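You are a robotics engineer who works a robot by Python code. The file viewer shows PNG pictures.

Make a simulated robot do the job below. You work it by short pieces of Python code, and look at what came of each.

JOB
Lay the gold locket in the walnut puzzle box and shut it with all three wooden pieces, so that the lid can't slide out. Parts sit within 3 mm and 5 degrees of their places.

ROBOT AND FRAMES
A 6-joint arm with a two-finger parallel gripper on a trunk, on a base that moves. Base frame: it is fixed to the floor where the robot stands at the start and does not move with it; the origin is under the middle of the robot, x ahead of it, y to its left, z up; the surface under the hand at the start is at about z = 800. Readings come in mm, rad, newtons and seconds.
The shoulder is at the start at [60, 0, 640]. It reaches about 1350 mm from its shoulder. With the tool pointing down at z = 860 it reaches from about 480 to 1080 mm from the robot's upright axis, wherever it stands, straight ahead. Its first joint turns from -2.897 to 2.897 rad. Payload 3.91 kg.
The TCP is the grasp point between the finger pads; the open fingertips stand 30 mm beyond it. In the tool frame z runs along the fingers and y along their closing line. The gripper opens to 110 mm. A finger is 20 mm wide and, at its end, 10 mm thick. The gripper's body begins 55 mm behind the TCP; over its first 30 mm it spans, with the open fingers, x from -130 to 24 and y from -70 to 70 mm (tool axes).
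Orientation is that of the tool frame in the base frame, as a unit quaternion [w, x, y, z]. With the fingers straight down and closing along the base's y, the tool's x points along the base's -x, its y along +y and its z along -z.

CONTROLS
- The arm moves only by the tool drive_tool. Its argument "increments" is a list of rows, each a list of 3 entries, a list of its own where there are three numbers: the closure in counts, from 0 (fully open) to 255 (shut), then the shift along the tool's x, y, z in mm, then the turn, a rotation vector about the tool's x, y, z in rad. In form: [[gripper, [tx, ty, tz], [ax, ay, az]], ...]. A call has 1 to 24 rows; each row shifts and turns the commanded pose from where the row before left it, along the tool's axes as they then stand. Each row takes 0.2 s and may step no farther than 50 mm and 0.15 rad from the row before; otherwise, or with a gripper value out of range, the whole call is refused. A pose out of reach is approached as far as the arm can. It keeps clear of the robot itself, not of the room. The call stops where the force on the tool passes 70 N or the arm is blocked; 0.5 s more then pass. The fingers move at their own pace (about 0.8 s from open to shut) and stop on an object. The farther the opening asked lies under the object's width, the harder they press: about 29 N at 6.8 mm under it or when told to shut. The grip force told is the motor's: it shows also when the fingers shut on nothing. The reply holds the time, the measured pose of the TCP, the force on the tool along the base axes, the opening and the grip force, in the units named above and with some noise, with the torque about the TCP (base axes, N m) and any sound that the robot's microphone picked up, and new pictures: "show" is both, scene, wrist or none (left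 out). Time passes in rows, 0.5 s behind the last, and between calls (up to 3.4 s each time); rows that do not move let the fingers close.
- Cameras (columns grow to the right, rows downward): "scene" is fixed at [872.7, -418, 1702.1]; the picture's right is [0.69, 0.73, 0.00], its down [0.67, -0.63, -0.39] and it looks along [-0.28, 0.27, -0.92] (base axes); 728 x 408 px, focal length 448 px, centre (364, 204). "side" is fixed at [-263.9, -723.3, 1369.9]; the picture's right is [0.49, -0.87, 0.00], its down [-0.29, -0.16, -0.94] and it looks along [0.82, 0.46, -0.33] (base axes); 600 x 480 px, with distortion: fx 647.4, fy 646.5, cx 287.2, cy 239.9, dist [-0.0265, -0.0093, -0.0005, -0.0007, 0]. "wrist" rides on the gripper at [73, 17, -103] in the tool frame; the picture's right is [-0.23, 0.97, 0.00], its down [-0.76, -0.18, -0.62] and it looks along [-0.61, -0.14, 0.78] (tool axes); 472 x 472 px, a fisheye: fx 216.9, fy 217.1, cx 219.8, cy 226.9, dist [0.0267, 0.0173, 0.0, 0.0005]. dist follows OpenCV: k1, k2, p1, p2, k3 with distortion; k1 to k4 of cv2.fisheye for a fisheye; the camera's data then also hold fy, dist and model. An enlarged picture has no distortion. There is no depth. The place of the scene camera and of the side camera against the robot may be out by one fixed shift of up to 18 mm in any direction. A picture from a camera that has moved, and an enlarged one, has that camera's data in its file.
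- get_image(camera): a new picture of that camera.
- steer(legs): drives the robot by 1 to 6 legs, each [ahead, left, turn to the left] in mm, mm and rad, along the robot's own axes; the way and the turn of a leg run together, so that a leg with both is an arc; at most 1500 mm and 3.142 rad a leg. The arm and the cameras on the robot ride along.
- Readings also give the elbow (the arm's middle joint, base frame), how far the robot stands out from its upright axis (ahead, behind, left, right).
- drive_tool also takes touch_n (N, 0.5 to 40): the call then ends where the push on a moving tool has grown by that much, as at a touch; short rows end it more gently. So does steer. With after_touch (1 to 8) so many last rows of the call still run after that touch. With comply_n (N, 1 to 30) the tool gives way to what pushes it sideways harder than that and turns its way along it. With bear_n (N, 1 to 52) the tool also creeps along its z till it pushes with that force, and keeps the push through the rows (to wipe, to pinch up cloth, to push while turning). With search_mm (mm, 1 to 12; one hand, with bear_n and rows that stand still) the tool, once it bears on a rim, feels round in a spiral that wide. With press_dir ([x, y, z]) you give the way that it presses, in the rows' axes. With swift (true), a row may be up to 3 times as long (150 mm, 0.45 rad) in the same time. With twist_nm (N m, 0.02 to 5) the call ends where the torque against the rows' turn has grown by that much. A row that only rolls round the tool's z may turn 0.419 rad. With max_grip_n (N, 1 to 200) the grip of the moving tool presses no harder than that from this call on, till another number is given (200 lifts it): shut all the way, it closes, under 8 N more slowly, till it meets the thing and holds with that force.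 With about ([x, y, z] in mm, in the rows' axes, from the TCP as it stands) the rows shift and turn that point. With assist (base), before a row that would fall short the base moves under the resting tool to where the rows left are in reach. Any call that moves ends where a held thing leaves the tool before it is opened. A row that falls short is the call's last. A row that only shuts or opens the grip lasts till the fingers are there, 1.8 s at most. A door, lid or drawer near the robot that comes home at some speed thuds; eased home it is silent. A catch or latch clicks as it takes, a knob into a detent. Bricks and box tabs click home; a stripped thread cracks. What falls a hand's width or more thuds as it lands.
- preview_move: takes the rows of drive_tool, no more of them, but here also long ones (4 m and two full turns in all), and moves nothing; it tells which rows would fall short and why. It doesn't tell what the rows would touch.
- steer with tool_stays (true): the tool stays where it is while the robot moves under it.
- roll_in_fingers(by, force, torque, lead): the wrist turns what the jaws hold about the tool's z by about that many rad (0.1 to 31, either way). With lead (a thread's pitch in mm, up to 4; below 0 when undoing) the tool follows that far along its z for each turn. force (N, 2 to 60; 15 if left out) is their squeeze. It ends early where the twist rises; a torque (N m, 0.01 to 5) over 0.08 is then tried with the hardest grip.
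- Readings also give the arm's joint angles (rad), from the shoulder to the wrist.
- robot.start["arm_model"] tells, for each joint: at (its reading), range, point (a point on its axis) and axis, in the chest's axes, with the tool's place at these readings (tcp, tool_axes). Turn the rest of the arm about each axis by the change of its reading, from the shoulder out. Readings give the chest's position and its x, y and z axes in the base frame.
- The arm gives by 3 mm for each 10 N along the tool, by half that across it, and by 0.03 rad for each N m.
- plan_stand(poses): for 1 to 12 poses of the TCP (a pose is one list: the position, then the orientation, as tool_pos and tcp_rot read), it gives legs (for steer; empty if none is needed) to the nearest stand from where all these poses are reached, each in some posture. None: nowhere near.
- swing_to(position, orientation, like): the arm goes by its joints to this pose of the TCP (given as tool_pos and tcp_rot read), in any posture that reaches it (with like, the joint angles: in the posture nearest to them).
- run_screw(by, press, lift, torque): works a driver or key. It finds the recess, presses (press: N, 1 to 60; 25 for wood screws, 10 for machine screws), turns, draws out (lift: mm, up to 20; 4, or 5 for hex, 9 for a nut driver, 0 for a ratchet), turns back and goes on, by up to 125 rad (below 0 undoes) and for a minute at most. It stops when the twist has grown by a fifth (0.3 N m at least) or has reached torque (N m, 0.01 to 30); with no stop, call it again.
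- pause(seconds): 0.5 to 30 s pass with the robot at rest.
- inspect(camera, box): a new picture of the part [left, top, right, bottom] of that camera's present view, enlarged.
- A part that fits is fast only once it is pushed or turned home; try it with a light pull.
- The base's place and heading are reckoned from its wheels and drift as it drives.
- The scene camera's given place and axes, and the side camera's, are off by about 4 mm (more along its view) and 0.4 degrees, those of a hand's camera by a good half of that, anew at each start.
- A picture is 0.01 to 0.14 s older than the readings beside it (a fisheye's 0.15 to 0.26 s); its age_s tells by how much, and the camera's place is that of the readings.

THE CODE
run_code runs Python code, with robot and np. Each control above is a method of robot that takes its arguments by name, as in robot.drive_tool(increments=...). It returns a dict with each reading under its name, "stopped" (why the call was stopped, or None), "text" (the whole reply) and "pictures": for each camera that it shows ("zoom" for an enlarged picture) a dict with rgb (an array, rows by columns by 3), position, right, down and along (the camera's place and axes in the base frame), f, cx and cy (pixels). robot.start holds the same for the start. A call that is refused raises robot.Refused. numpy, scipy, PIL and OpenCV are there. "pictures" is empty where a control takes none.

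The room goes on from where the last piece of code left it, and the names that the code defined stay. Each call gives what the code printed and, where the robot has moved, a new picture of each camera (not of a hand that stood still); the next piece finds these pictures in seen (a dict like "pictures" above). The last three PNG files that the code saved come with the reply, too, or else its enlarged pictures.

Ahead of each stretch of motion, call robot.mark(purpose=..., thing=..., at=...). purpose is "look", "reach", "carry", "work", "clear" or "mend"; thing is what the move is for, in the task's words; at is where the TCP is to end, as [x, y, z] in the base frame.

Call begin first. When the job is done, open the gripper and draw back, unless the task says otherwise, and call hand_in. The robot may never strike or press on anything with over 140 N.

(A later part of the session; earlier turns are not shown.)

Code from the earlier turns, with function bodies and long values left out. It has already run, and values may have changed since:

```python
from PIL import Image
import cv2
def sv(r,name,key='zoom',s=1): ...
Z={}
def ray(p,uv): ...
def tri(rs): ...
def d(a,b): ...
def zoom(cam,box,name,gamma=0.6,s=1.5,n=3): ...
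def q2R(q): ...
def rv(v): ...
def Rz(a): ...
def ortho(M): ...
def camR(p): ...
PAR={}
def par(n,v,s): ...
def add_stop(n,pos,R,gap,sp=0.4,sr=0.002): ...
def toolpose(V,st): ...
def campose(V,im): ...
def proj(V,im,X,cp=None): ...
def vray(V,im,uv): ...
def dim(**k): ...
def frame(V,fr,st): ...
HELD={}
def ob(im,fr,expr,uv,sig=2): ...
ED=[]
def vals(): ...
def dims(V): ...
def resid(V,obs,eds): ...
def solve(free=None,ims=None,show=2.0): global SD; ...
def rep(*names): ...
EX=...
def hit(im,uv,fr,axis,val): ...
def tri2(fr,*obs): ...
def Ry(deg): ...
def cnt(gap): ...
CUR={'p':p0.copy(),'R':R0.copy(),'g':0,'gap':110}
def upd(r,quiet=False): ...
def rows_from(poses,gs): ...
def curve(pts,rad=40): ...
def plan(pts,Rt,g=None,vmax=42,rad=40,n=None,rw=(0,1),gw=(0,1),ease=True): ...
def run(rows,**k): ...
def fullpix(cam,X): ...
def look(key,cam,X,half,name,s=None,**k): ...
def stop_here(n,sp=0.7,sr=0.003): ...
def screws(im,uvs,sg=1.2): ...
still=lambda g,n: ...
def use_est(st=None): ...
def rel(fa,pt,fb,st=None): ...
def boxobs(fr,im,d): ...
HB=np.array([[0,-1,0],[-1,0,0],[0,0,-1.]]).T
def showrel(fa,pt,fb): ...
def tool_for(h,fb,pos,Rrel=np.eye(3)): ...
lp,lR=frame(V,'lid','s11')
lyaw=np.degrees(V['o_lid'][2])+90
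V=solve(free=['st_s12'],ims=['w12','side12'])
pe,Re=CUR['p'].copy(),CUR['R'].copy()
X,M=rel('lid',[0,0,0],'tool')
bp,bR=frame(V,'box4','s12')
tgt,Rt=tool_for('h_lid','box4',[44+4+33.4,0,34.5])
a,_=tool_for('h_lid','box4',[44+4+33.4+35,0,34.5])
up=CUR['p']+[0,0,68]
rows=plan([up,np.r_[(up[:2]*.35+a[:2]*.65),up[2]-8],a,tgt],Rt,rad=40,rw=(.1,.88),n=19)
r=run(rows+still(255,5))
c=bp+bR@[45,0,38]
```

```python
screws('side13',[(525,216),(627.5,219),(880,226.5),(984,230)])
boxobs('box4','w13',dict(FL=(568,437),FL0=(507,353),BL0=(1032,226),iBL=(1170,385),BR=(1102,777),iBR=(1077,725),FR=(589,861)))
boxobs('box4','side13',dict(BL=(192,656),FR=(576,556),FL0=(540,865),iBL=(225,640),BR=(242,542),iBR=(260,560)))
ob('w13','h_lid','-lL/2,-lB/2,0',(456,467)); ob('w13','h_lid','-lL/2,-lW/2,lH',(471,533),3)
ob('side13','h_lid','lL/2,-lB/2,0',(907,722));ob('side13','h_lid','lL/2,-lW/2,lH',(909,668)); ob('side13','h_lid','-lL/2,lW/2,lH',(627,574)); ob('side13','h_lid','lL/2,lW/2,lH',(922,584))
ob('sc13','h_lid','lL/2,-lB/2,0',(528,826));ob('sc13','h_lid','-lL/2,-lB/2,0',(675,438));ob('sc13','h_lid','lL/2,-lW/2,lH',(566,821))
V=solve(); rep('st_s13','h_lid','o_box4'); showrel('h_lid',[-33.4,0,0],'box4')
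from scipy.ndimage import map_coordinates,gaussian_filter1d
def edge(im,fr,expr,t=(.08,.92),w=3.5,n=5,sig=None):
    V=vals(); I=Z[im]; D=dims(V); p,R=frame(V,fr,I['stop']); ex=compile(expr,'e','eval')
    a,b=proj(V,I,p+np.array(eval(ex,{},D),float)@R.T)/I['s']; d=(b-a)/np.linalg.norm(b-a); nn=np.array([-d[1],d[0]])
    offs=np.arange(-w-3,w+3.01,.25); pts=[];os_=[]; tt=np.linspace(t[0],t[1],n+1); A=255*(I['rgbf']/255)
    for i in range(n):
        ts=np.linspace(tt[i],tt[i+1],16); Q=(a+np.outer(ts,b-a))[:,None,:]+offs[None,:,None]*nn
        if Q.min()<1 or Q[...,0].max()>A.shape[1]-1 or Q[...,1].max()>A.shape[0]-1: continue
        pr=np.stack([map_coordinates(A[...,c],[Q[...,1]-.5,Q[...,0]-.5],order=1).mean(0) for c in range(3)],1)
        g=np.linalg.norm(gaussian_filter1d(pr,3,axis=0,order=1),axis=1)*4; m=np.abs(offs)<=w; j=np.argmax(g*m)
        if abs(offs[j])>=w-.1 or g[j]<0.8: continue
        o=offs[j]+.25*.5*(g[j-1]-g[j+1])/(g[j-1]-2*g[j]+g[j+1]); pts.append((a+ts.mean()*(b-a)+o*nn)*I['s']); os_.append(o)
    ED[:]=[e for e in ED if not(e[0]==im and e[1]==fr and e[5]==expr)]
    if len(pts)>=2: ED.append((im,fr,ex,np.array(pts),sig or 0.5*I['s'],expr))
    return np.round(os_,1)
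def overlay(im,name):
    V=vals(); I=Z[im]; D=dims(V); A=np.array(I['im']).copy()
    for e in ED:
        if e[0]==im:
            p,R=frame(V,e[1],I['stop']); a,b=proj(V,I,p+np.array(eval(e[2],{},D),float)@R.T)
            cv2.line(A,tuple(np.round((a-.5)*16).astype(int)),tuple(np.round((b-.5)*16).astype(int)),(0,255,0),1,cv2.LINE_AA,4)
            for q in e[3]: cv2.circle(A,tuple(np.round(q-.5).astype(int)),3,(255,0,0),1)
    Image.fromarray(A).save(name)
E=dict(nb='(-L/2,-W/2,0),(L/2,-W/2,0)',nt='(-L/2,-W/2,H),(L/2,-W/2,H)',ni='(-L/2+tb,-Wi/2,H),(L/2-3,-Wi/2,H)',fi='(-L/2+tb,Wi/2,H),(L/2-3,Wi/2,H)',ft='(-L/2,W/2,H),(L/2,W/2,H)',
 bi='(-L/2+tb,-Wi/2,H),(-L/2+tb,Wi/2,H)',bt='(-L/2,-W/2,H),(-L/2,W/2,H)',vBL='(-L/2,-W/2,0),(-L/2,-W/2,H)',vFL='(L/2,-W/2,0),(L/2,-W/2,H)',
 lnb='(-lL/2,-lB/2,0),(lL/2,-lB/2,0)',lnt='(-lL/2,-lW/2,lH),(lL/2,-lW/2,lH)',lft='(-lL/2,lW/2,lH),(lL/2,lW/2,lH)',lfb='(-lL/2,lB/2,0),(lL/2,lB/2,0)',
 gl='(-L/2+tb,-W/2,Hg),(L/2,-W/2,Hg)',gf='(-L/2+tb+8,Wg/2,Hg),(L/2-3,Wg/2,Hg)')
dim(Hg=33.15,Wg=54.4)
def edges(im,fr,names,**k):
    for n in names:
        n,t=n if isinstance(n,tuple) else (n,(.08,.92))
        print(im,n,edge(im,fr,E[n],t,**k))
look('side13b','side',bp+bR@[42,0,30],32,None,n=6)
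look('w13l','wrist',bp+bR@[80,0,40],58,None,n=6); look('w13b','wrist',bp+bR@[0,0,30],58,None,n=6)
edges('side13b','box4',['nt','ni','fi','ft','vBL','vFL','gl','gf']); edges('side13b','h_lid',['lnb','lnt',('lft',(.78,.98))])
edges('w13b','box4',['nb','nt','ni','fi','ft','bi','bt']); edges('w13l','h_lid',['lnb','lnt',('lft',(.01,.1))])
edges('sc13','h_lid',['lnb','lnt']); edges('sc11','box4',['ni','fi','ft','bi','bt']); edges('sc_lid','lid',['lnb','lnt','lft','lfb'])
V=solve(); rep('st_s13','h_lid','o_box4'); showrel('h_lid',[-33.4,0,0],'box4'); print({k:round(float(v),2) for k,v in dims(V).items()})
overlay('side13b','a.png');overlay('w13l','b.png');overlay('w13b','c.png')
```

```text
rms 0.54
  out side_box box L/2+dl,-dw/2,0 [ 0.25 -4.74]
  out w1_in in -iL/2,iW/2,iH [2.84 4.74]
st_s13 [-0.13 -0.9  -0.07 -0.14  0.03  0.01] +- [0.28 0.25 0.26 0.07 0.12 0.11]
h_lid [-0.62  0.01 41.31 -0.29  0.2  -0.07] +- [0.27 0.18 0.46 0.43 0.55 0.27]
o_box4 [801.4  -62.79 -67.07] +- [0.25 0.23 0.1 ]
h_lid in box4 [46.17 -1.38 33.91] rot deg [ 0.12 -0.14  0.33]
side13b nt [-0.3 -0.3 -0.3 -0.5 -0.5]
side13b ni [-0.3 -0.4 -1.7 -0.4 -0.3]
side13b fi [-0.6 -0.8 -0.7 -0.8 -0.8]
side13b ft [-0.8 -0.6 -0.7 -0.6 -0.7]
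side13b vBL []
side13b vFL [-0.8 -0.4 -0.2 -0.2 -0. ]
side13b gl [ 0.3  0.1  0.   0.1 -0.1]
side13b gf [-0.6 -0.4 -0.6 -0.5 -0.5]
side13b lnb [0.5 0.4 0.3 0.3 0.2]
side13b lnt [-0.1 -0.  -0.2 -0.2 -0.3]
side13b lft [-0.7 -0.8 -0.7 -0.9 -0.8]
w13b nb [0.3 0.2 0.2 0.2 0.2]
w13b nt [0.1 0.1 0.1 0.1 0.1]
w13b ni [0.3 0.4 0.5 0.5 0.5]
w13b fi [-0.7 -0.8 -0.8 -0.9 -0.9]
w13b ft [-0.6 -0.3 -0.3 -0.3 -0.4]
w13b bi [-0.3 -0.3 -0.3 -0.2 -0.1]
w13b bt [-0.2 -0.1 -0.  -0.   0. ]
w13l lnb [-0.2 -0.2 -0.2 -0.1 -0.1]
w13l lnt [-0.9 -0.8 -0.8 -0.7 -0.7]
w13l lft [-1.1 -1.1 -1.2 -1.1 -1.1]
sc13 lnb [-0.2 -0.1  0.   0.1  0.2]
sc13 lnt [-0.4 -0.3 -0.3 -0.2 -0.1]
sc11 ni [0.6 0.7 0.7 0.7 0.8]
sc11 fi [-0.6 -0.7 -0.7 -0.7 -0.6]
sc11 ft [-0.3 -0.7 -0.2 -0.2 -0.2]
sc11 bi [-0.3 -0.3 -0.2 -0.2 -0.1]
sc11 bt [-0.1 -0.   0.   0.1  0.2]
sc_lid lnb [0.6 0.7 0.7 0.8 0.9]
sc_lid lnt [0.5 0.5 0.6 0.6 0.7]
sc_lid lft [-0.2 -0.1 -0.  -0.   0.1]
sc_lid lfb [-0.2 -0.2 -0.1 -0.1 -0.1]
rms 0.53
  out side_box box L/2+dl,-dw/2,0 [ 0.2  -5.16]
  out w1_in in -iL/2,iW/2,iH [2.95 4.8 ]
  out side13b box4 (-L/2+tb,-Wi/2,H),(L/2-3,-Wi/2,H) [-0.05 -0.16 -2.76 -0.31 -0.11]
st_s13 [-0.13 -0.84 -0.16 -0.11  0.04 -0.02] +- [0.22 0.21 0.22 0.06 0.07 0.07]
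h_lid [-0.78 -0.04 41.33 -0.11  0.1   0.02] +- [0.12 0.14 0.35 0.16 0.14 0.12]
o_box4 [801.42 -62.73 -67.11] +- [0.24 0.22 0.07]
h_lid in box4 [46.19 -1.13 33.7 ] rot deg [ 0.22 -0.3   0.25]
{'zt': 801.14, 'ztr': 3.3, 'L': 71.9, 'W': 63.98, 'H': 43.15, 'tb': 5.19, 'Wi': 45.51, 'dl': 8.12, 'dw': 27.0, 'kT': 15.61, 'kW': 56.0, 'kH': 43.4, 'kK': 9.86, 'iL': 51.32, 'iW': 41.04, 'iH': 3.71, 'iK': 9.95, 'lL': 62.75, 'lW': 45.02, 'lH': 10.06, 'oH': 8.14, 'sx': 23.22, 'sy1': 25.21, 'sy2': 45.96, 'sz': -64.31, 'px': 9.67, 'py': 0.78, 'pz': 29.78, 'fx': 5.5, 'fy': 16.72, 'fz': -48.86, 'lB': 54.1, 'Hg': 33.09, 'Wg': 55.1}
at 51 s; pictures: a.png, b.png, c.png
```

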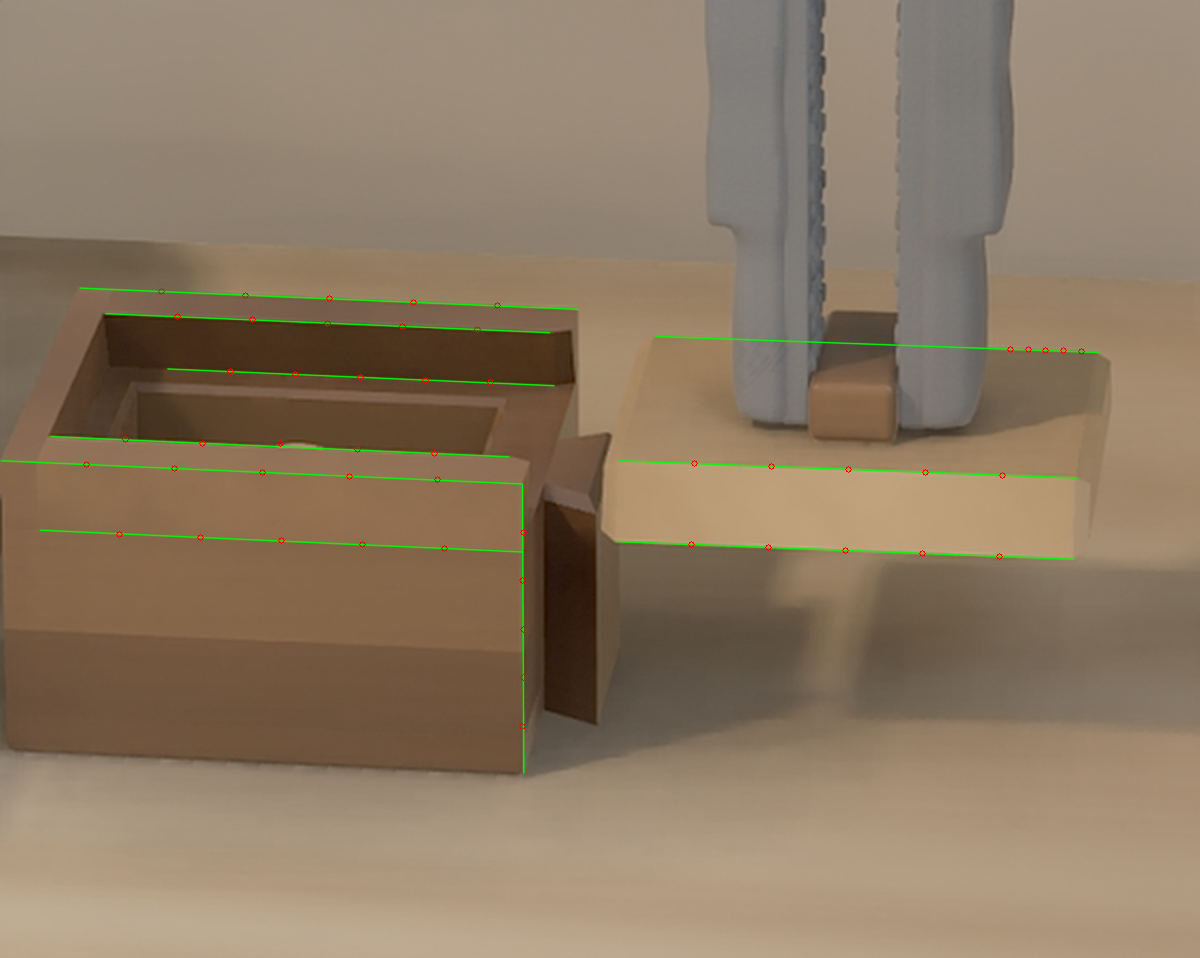

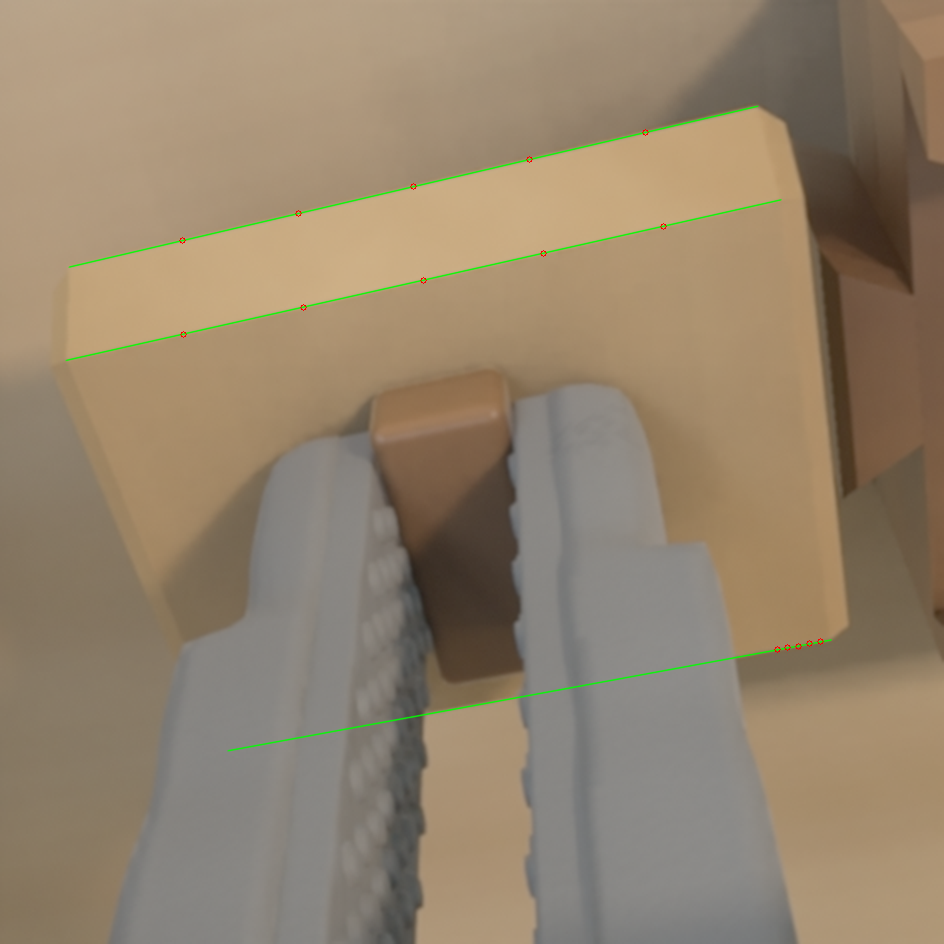

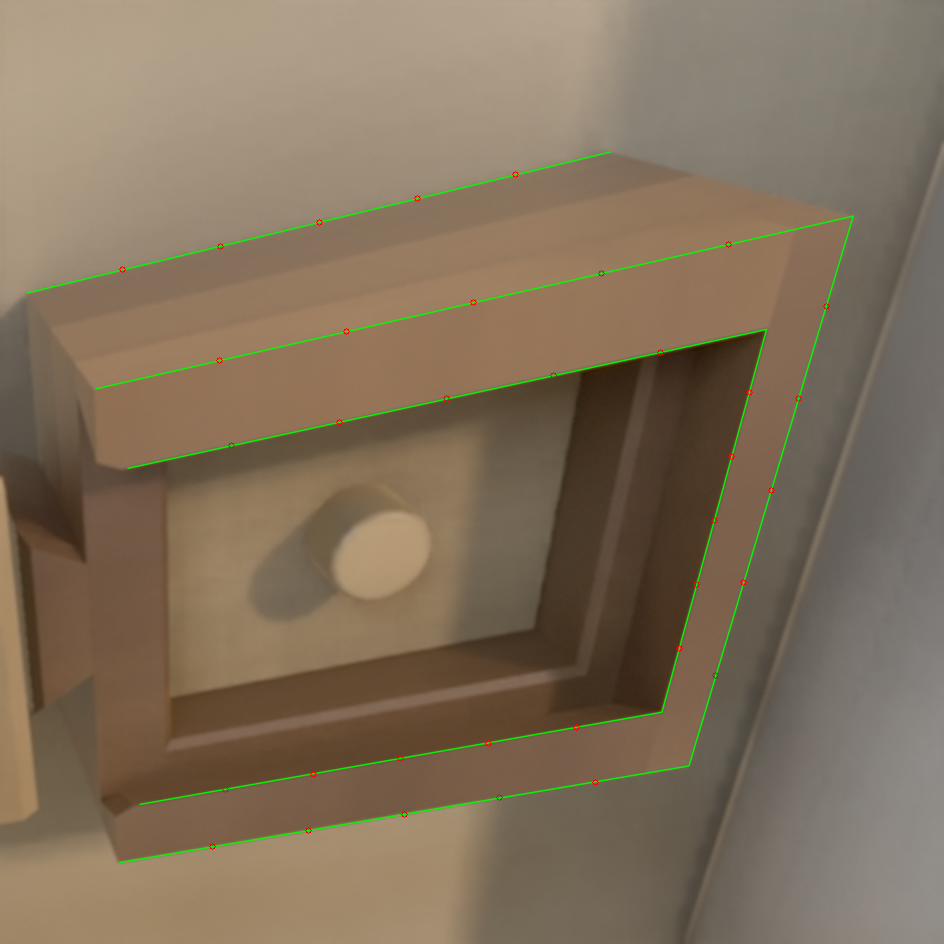

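```python
def auto_screws(im):
    V=vals(); I=Z[im]; D=dims(V); p,R=frame(V,'tool',I['stop']); G=I['rgbf'].mean(2).astype(np.float32); out=[]
    from scipy.ndimage import gaussian_filter
    for ex in ['sx,sy2,sz','sx,sy1,sz','sx,-sy1,sz','sx,-sy2,sz']:
        X=p+R@np.array(eval(ex,{},D)); uv=proj(V,I,X)/I['s']; cp,cR=campose(V,I); k=I['f']/((X-cp)@cR[:,2])
        F=gaussian_filter(G,1.1*k)-gaussian_filter(G,.55*k)
        o=np.arange(-2*k,2*k,.1); U,W_=np.meshgrid(uv[0]+o,uv[1]+o)
        if U.min()<3 or W_.min()<3 or U.max()>G.shape[1]-3: out.append(None); continue
        S=map_coordinates(F,[W_-.5,U-.5],order=3); j=np.unravel_index(S.argmax(),S.shape); out.append((U[j]*I['s'],W_[j]*I['s']))
    return out
print(auto_screws('side13'))
BOX=['box4']
def measure_lid(n,lead):
    st='s%d'%n; stop_here(st); b='box'+st; par('o_'+b,PAR['o_'+BOX[-1]][0],[10,10,.2]); BOX.append(b)
    V=vals(); bp,bR=frame(V,b,st); S,S2,W=['side%d'%n,'side%db'%n,'w%db'%n]
    look(S,'side',bp+bR@[(lead+30)/2,0,72],46,'a.png'); look(S2,'side',bp+bR@[(lead+30)/2,0,30],32,None,n=6); look(W,'wrist',bp+bR@[5,0,32],68,None,n=6)
    screws(S,auto_screws(S)); fr=['st_'+st,'o_'+b]; ims=[S,S2,W]
    import io,contextlib
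    tf=float(np.clip((lead+30)/64-.12,.2,.9))
    with contextlib.redirect_stdout(io.StringIO()):
        solve(free=fr,ims=ims)
        for w in (7,3):
            edges(S2,b,['nt',('ni',(.03,min(tf,.4))),('fi',(.05,tf)),('ft',(.05,tf)),'vBL','vFL','gl','bi','bt'],w=w)
            edges(W,b,['nb','nt',('ni',(.03,tf)),('fi',(.05,tf)),('ft',(.05,tf)),'bi','bt'],w=w)
            solve(free=fr,ims=ims)
    solve(free=fr,ims=ims); rep('o_'+b); use_est(); overlay(S2,'b.png'); overlay(W,'c.png')
    return showrel('h_lid',[-33.4,0,0],b)
use_est(); V=vals(); bp,bR=frame(V,'box4','s13'); X,M=rel('h_lid',[-33.4,0,0],'box4')
fin,_=tool_for('h_lid','box4',[2.6,0,33.2])
robot.mark(purpose='work',thing='sliding lid',at=fin.tolist())
tgt=CUR['p']+bR@(np.array([37.5,0,33.35])-X)
r=run(plan([tgt],CUR['R'],n=4)+still(255,3),touch_n=3)
X,M=measure_lid(14,37)
```

```text
[(np.float64(524.9081369858017), np.float64(216.9209719571431)), (np.float64(627.8408813429331), np.float64(219.86239079045086)), (np.float64(879.979531059672), np.float64(227.04785932165504)), (np.float64(984.1058552097768), np.float64(230.2233198950915))]
est [ 830.4  -136.53  876.33] yaw 23.15 lean [ 0.45 -0.25]
t 52.5 pos [ 829.9 -127.4  875.8] yaw 23.07 lean [ 0.29 -0.29] gap 11.1 grip 22.4 F [0.5, 0.2, -0.2] T [0.0, -0.03, -0.03] stopped None ['mean force: [-0.22, -0.11, -0.12]']
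cam-derived minus reading [-0.57  0.21  0.55] [ 0.14 -0.25  0.05]
rms 0.24
o_boxs14 [801.39 -62.54 -66.96] +- [0.06 0.05 0.08]
est [ 829.24 -127.01  876.15] yaw 23.29 lean [ 0.46 -0.18]
h_lid in boxs14 [37.1   1.3  33.55] rot deg [ 0.26 -0.23  0.24]
at 53 s; pictures: scene, wrist, side, a.png, b.png, c.png
```

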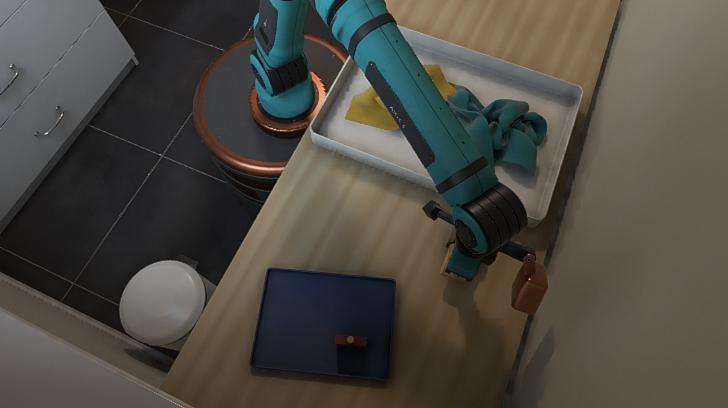

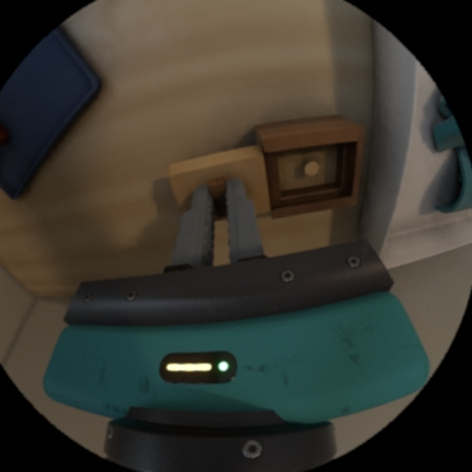

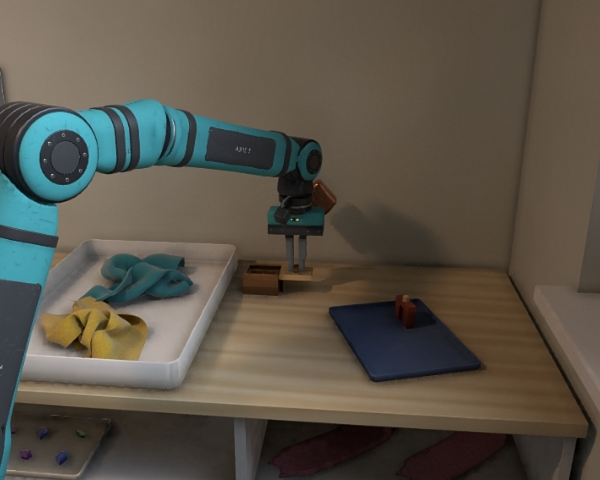

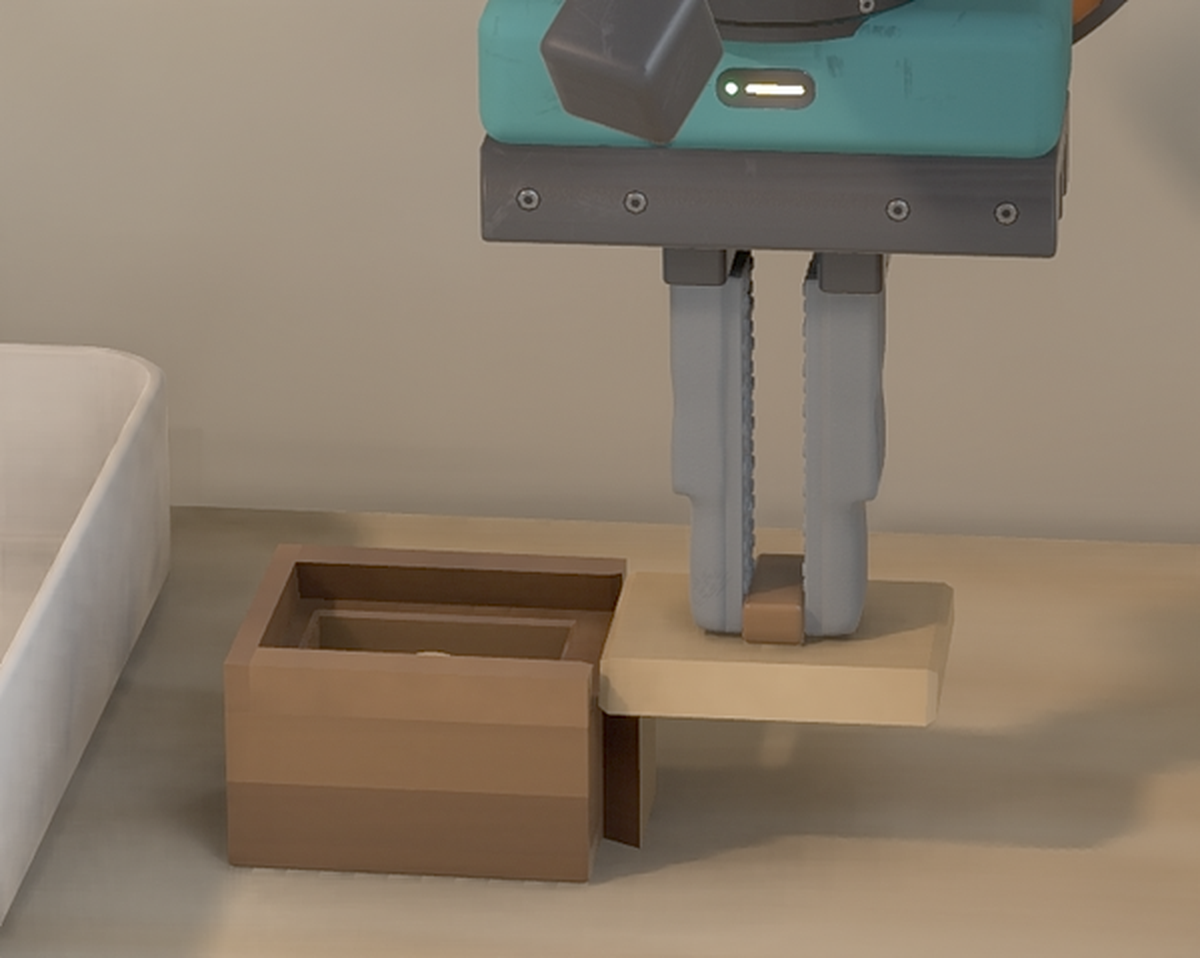

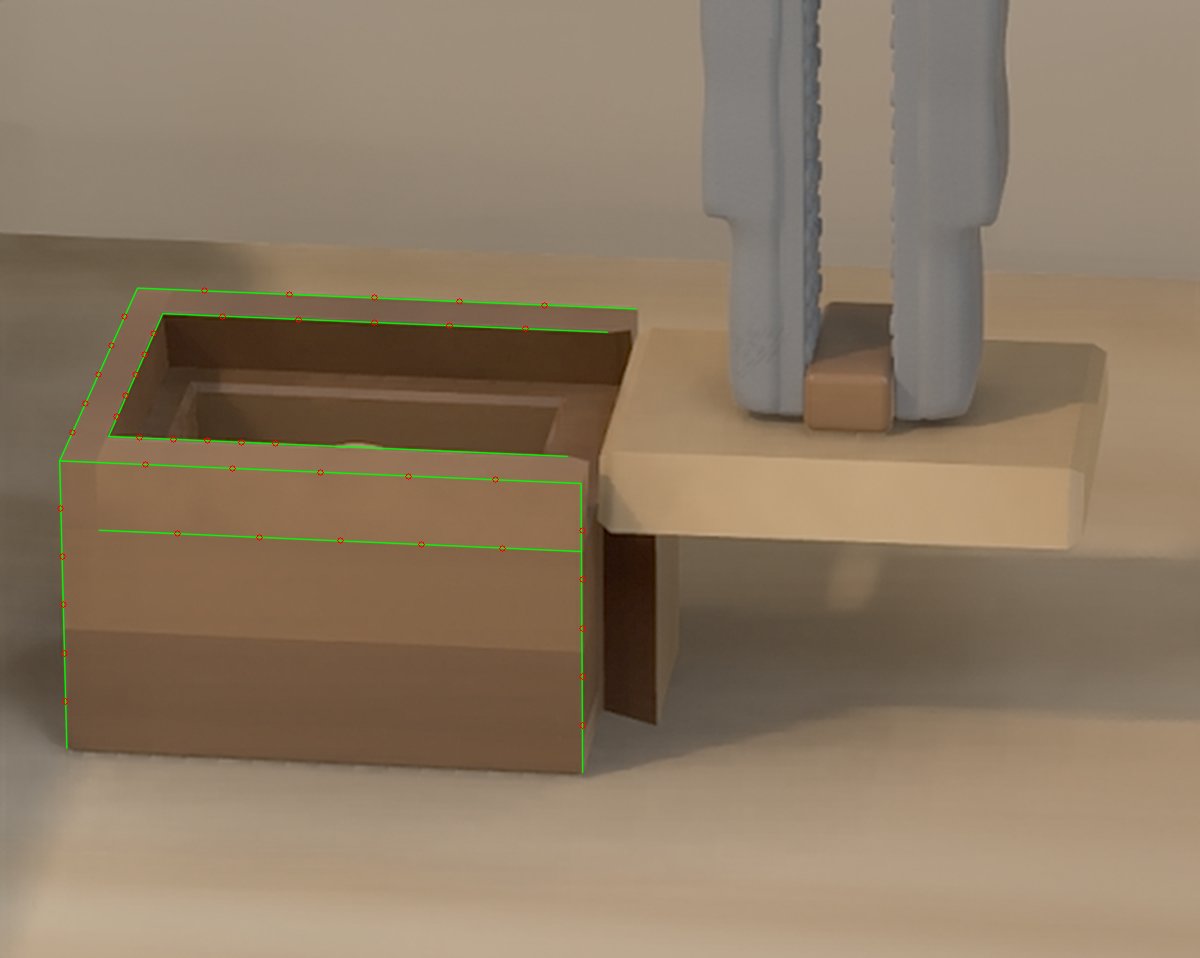

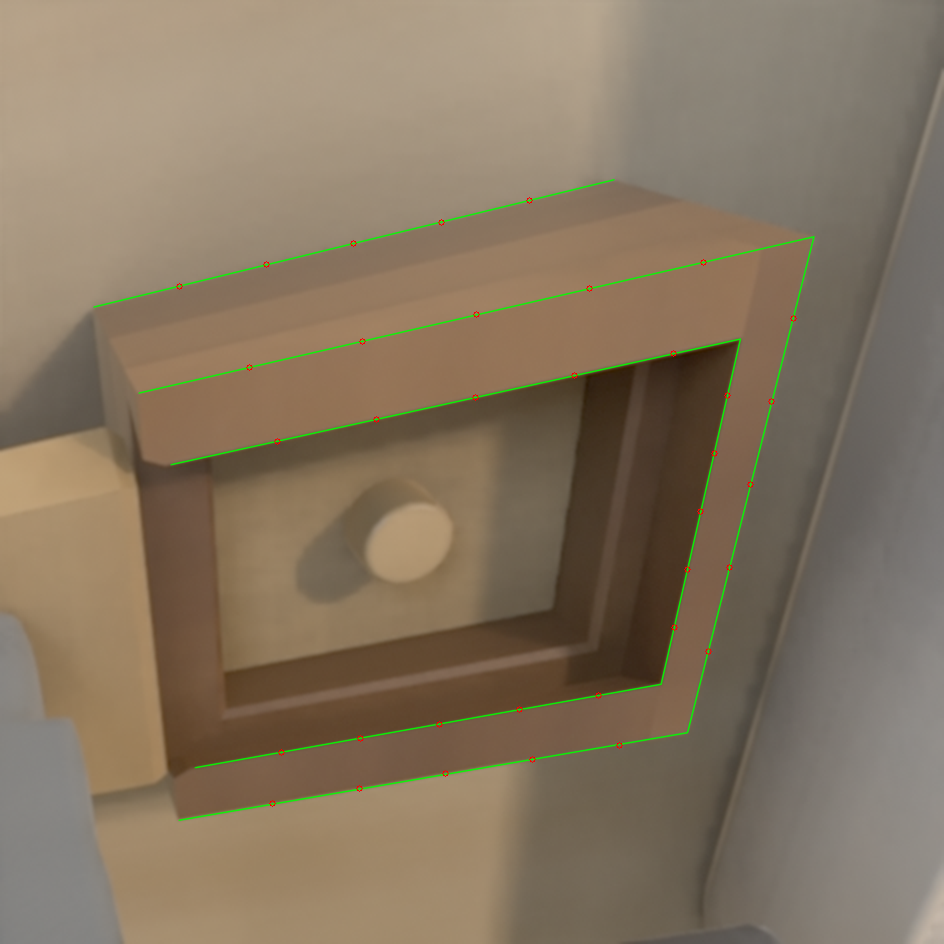

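```python
V=vals(); bp,bR=frame(V,BOX[-1],CUR['st'])
tgt=CUR['p']+bR@np.array([-2.5,-0.9,-0.35])
r=run(plan([tgt],CUR['R'],n=2,ease=False)+still(255,2),touch_n=3)
X,M=measure_lid(15,34)
```

```text
t 53.5 pos [ 827.5 -125.6  874.8] yaw 23.18 lean [ 0.38 -0.16] gap 11.1 grip 21.5 F [0.6, 0.1, 1.5] T [0.03, 0.01, 0.01] stopped None ['mean force: [0.49, -0.15, 1.54]']
cam-derived minus reading [0.08 1.2  1.24] [ 0.09 -0.13 -0.04]
rms 0.31
o_boxs15 [801.4  -62.53 -66.91] +- [0.06 0.05 0.08]
est [ 826.84 -125.29  875.45] yaw 23.34 lean [ 0.45 -0.14]
h_lid in boxs15 [34.56 -0.3  32.88] rot deg [ 0.26 -0.19  0.23]
at 54 s; pictures: scene, wrist, side, a.png, b.png, c.png
```

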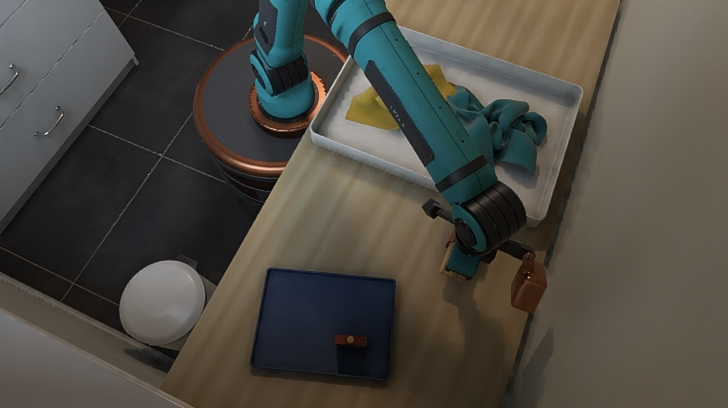

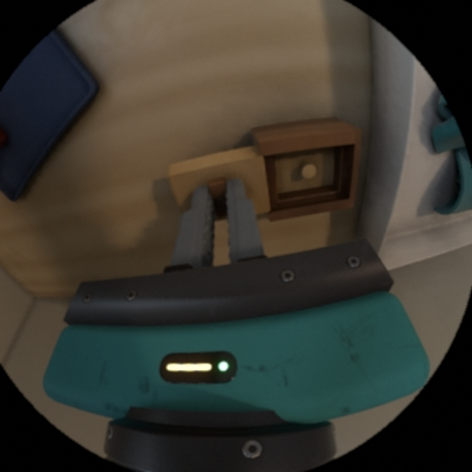

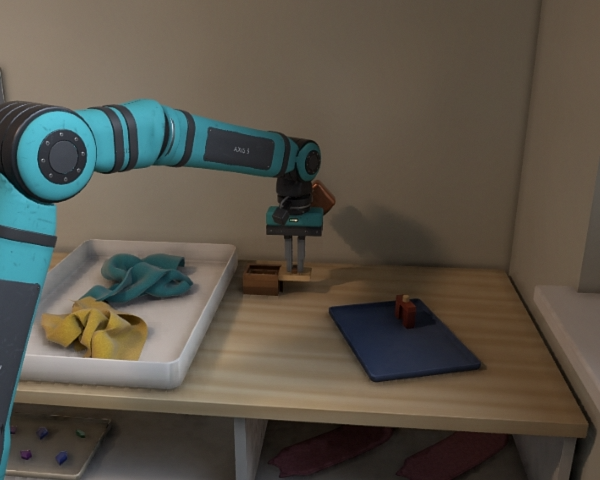

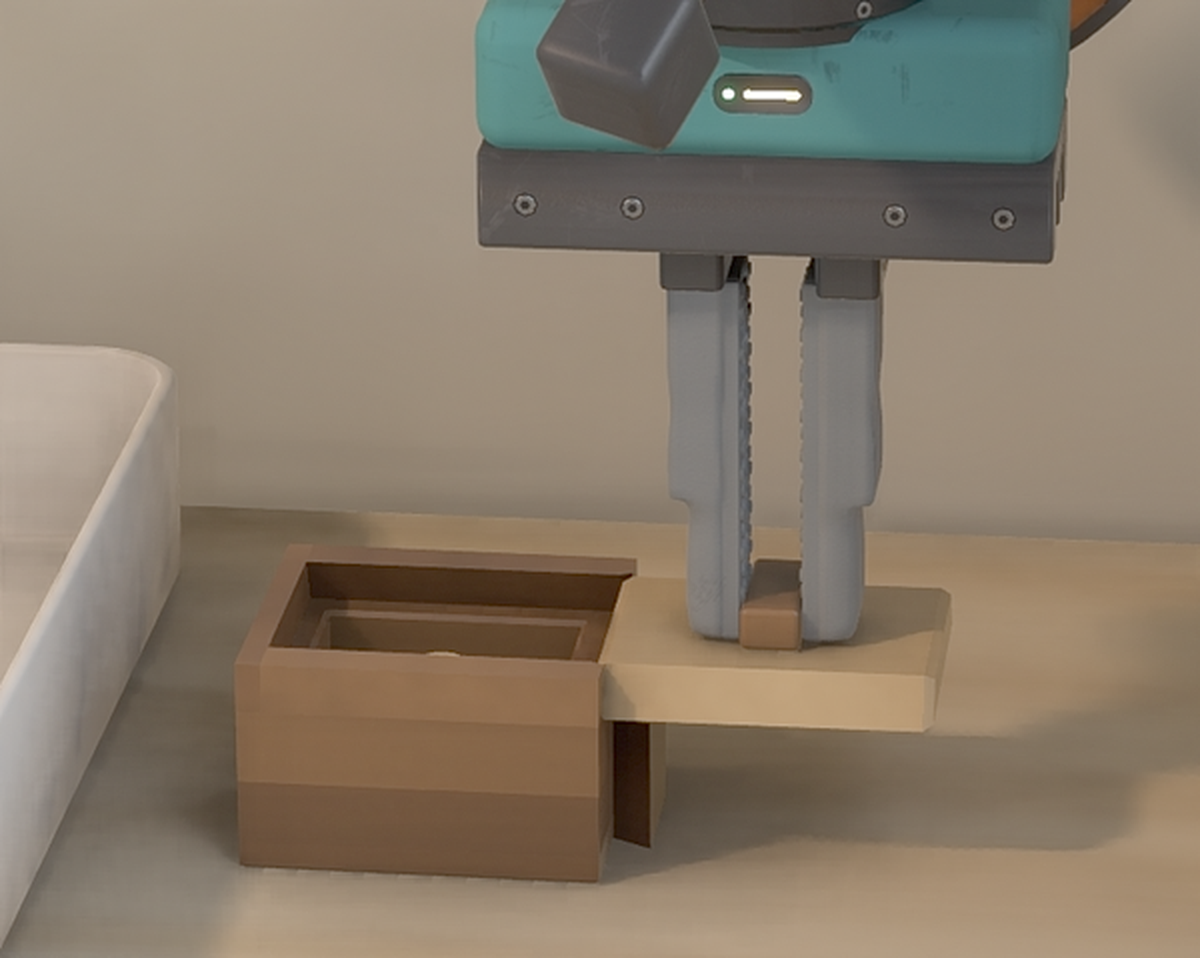

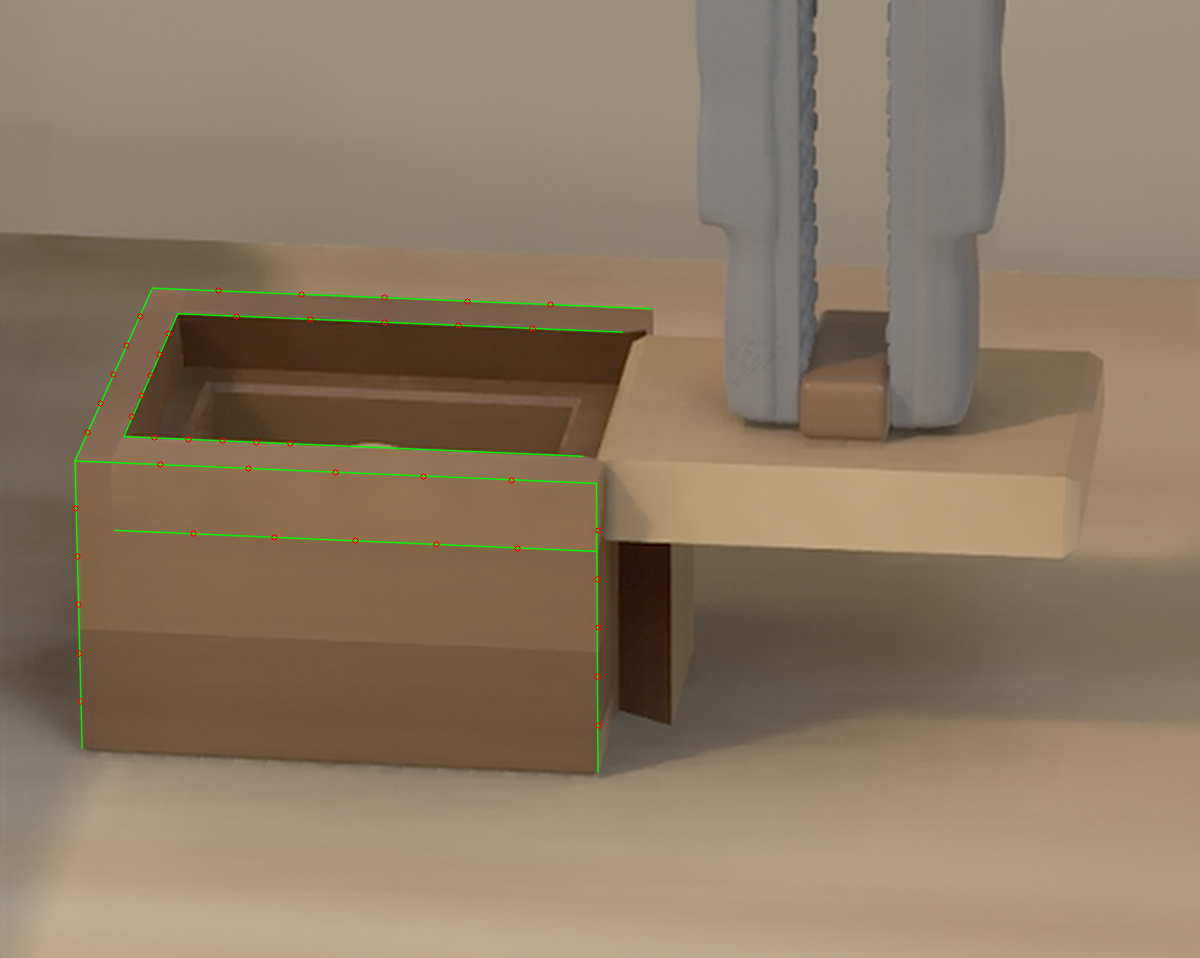

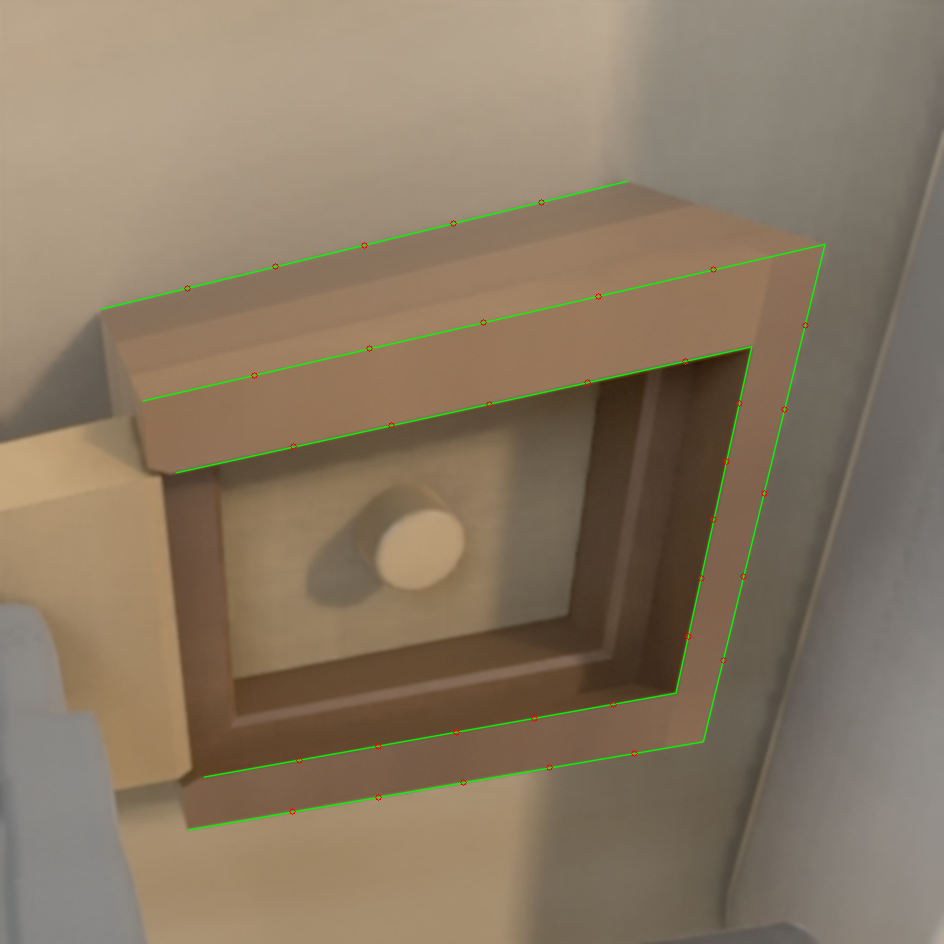

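```python
V=vals(); bp,bR=frame(V,BOX[-1],CUR['st'])
tgt=CUR['p']+bR@np.array([-20,0.1,0.15])
r=run(plan([tgt],CUR['R'],n=8,ease=False)+still(255,2),touch_n=4)
X,M=measure_lid(16,14)
```

```text
t 55.7 pos [ 819.4 -106.3  874. ] yaw 23.18 lean [ 0.27 -0.18] gap 11.1 grip 22.5 F [-0.1, 0.0, 0.2] T [0.01, -0.01, 0.03] stopped None ['mean force: [-0.2, -0.28, -0.1]']
cam-derived minus reading [-1.3  -0.54  2.95] [ 0.03 -0.03 -0.03]
rms 0.27
o_boxs16 [800.41 -61.46 -67.79] +- [0.06 0.05 0.09]
est [ 818.41 -107.02  875.81] yaw 23.32 lean [ 0.29 -0.1 ]
h_lid in boxs16 [15.76 -0.24 33.29] rot deg [ 0.13 -0.09  1.09]
at 56 s; pictures: scene, wrist, side, a.png, b.png, c.png
```

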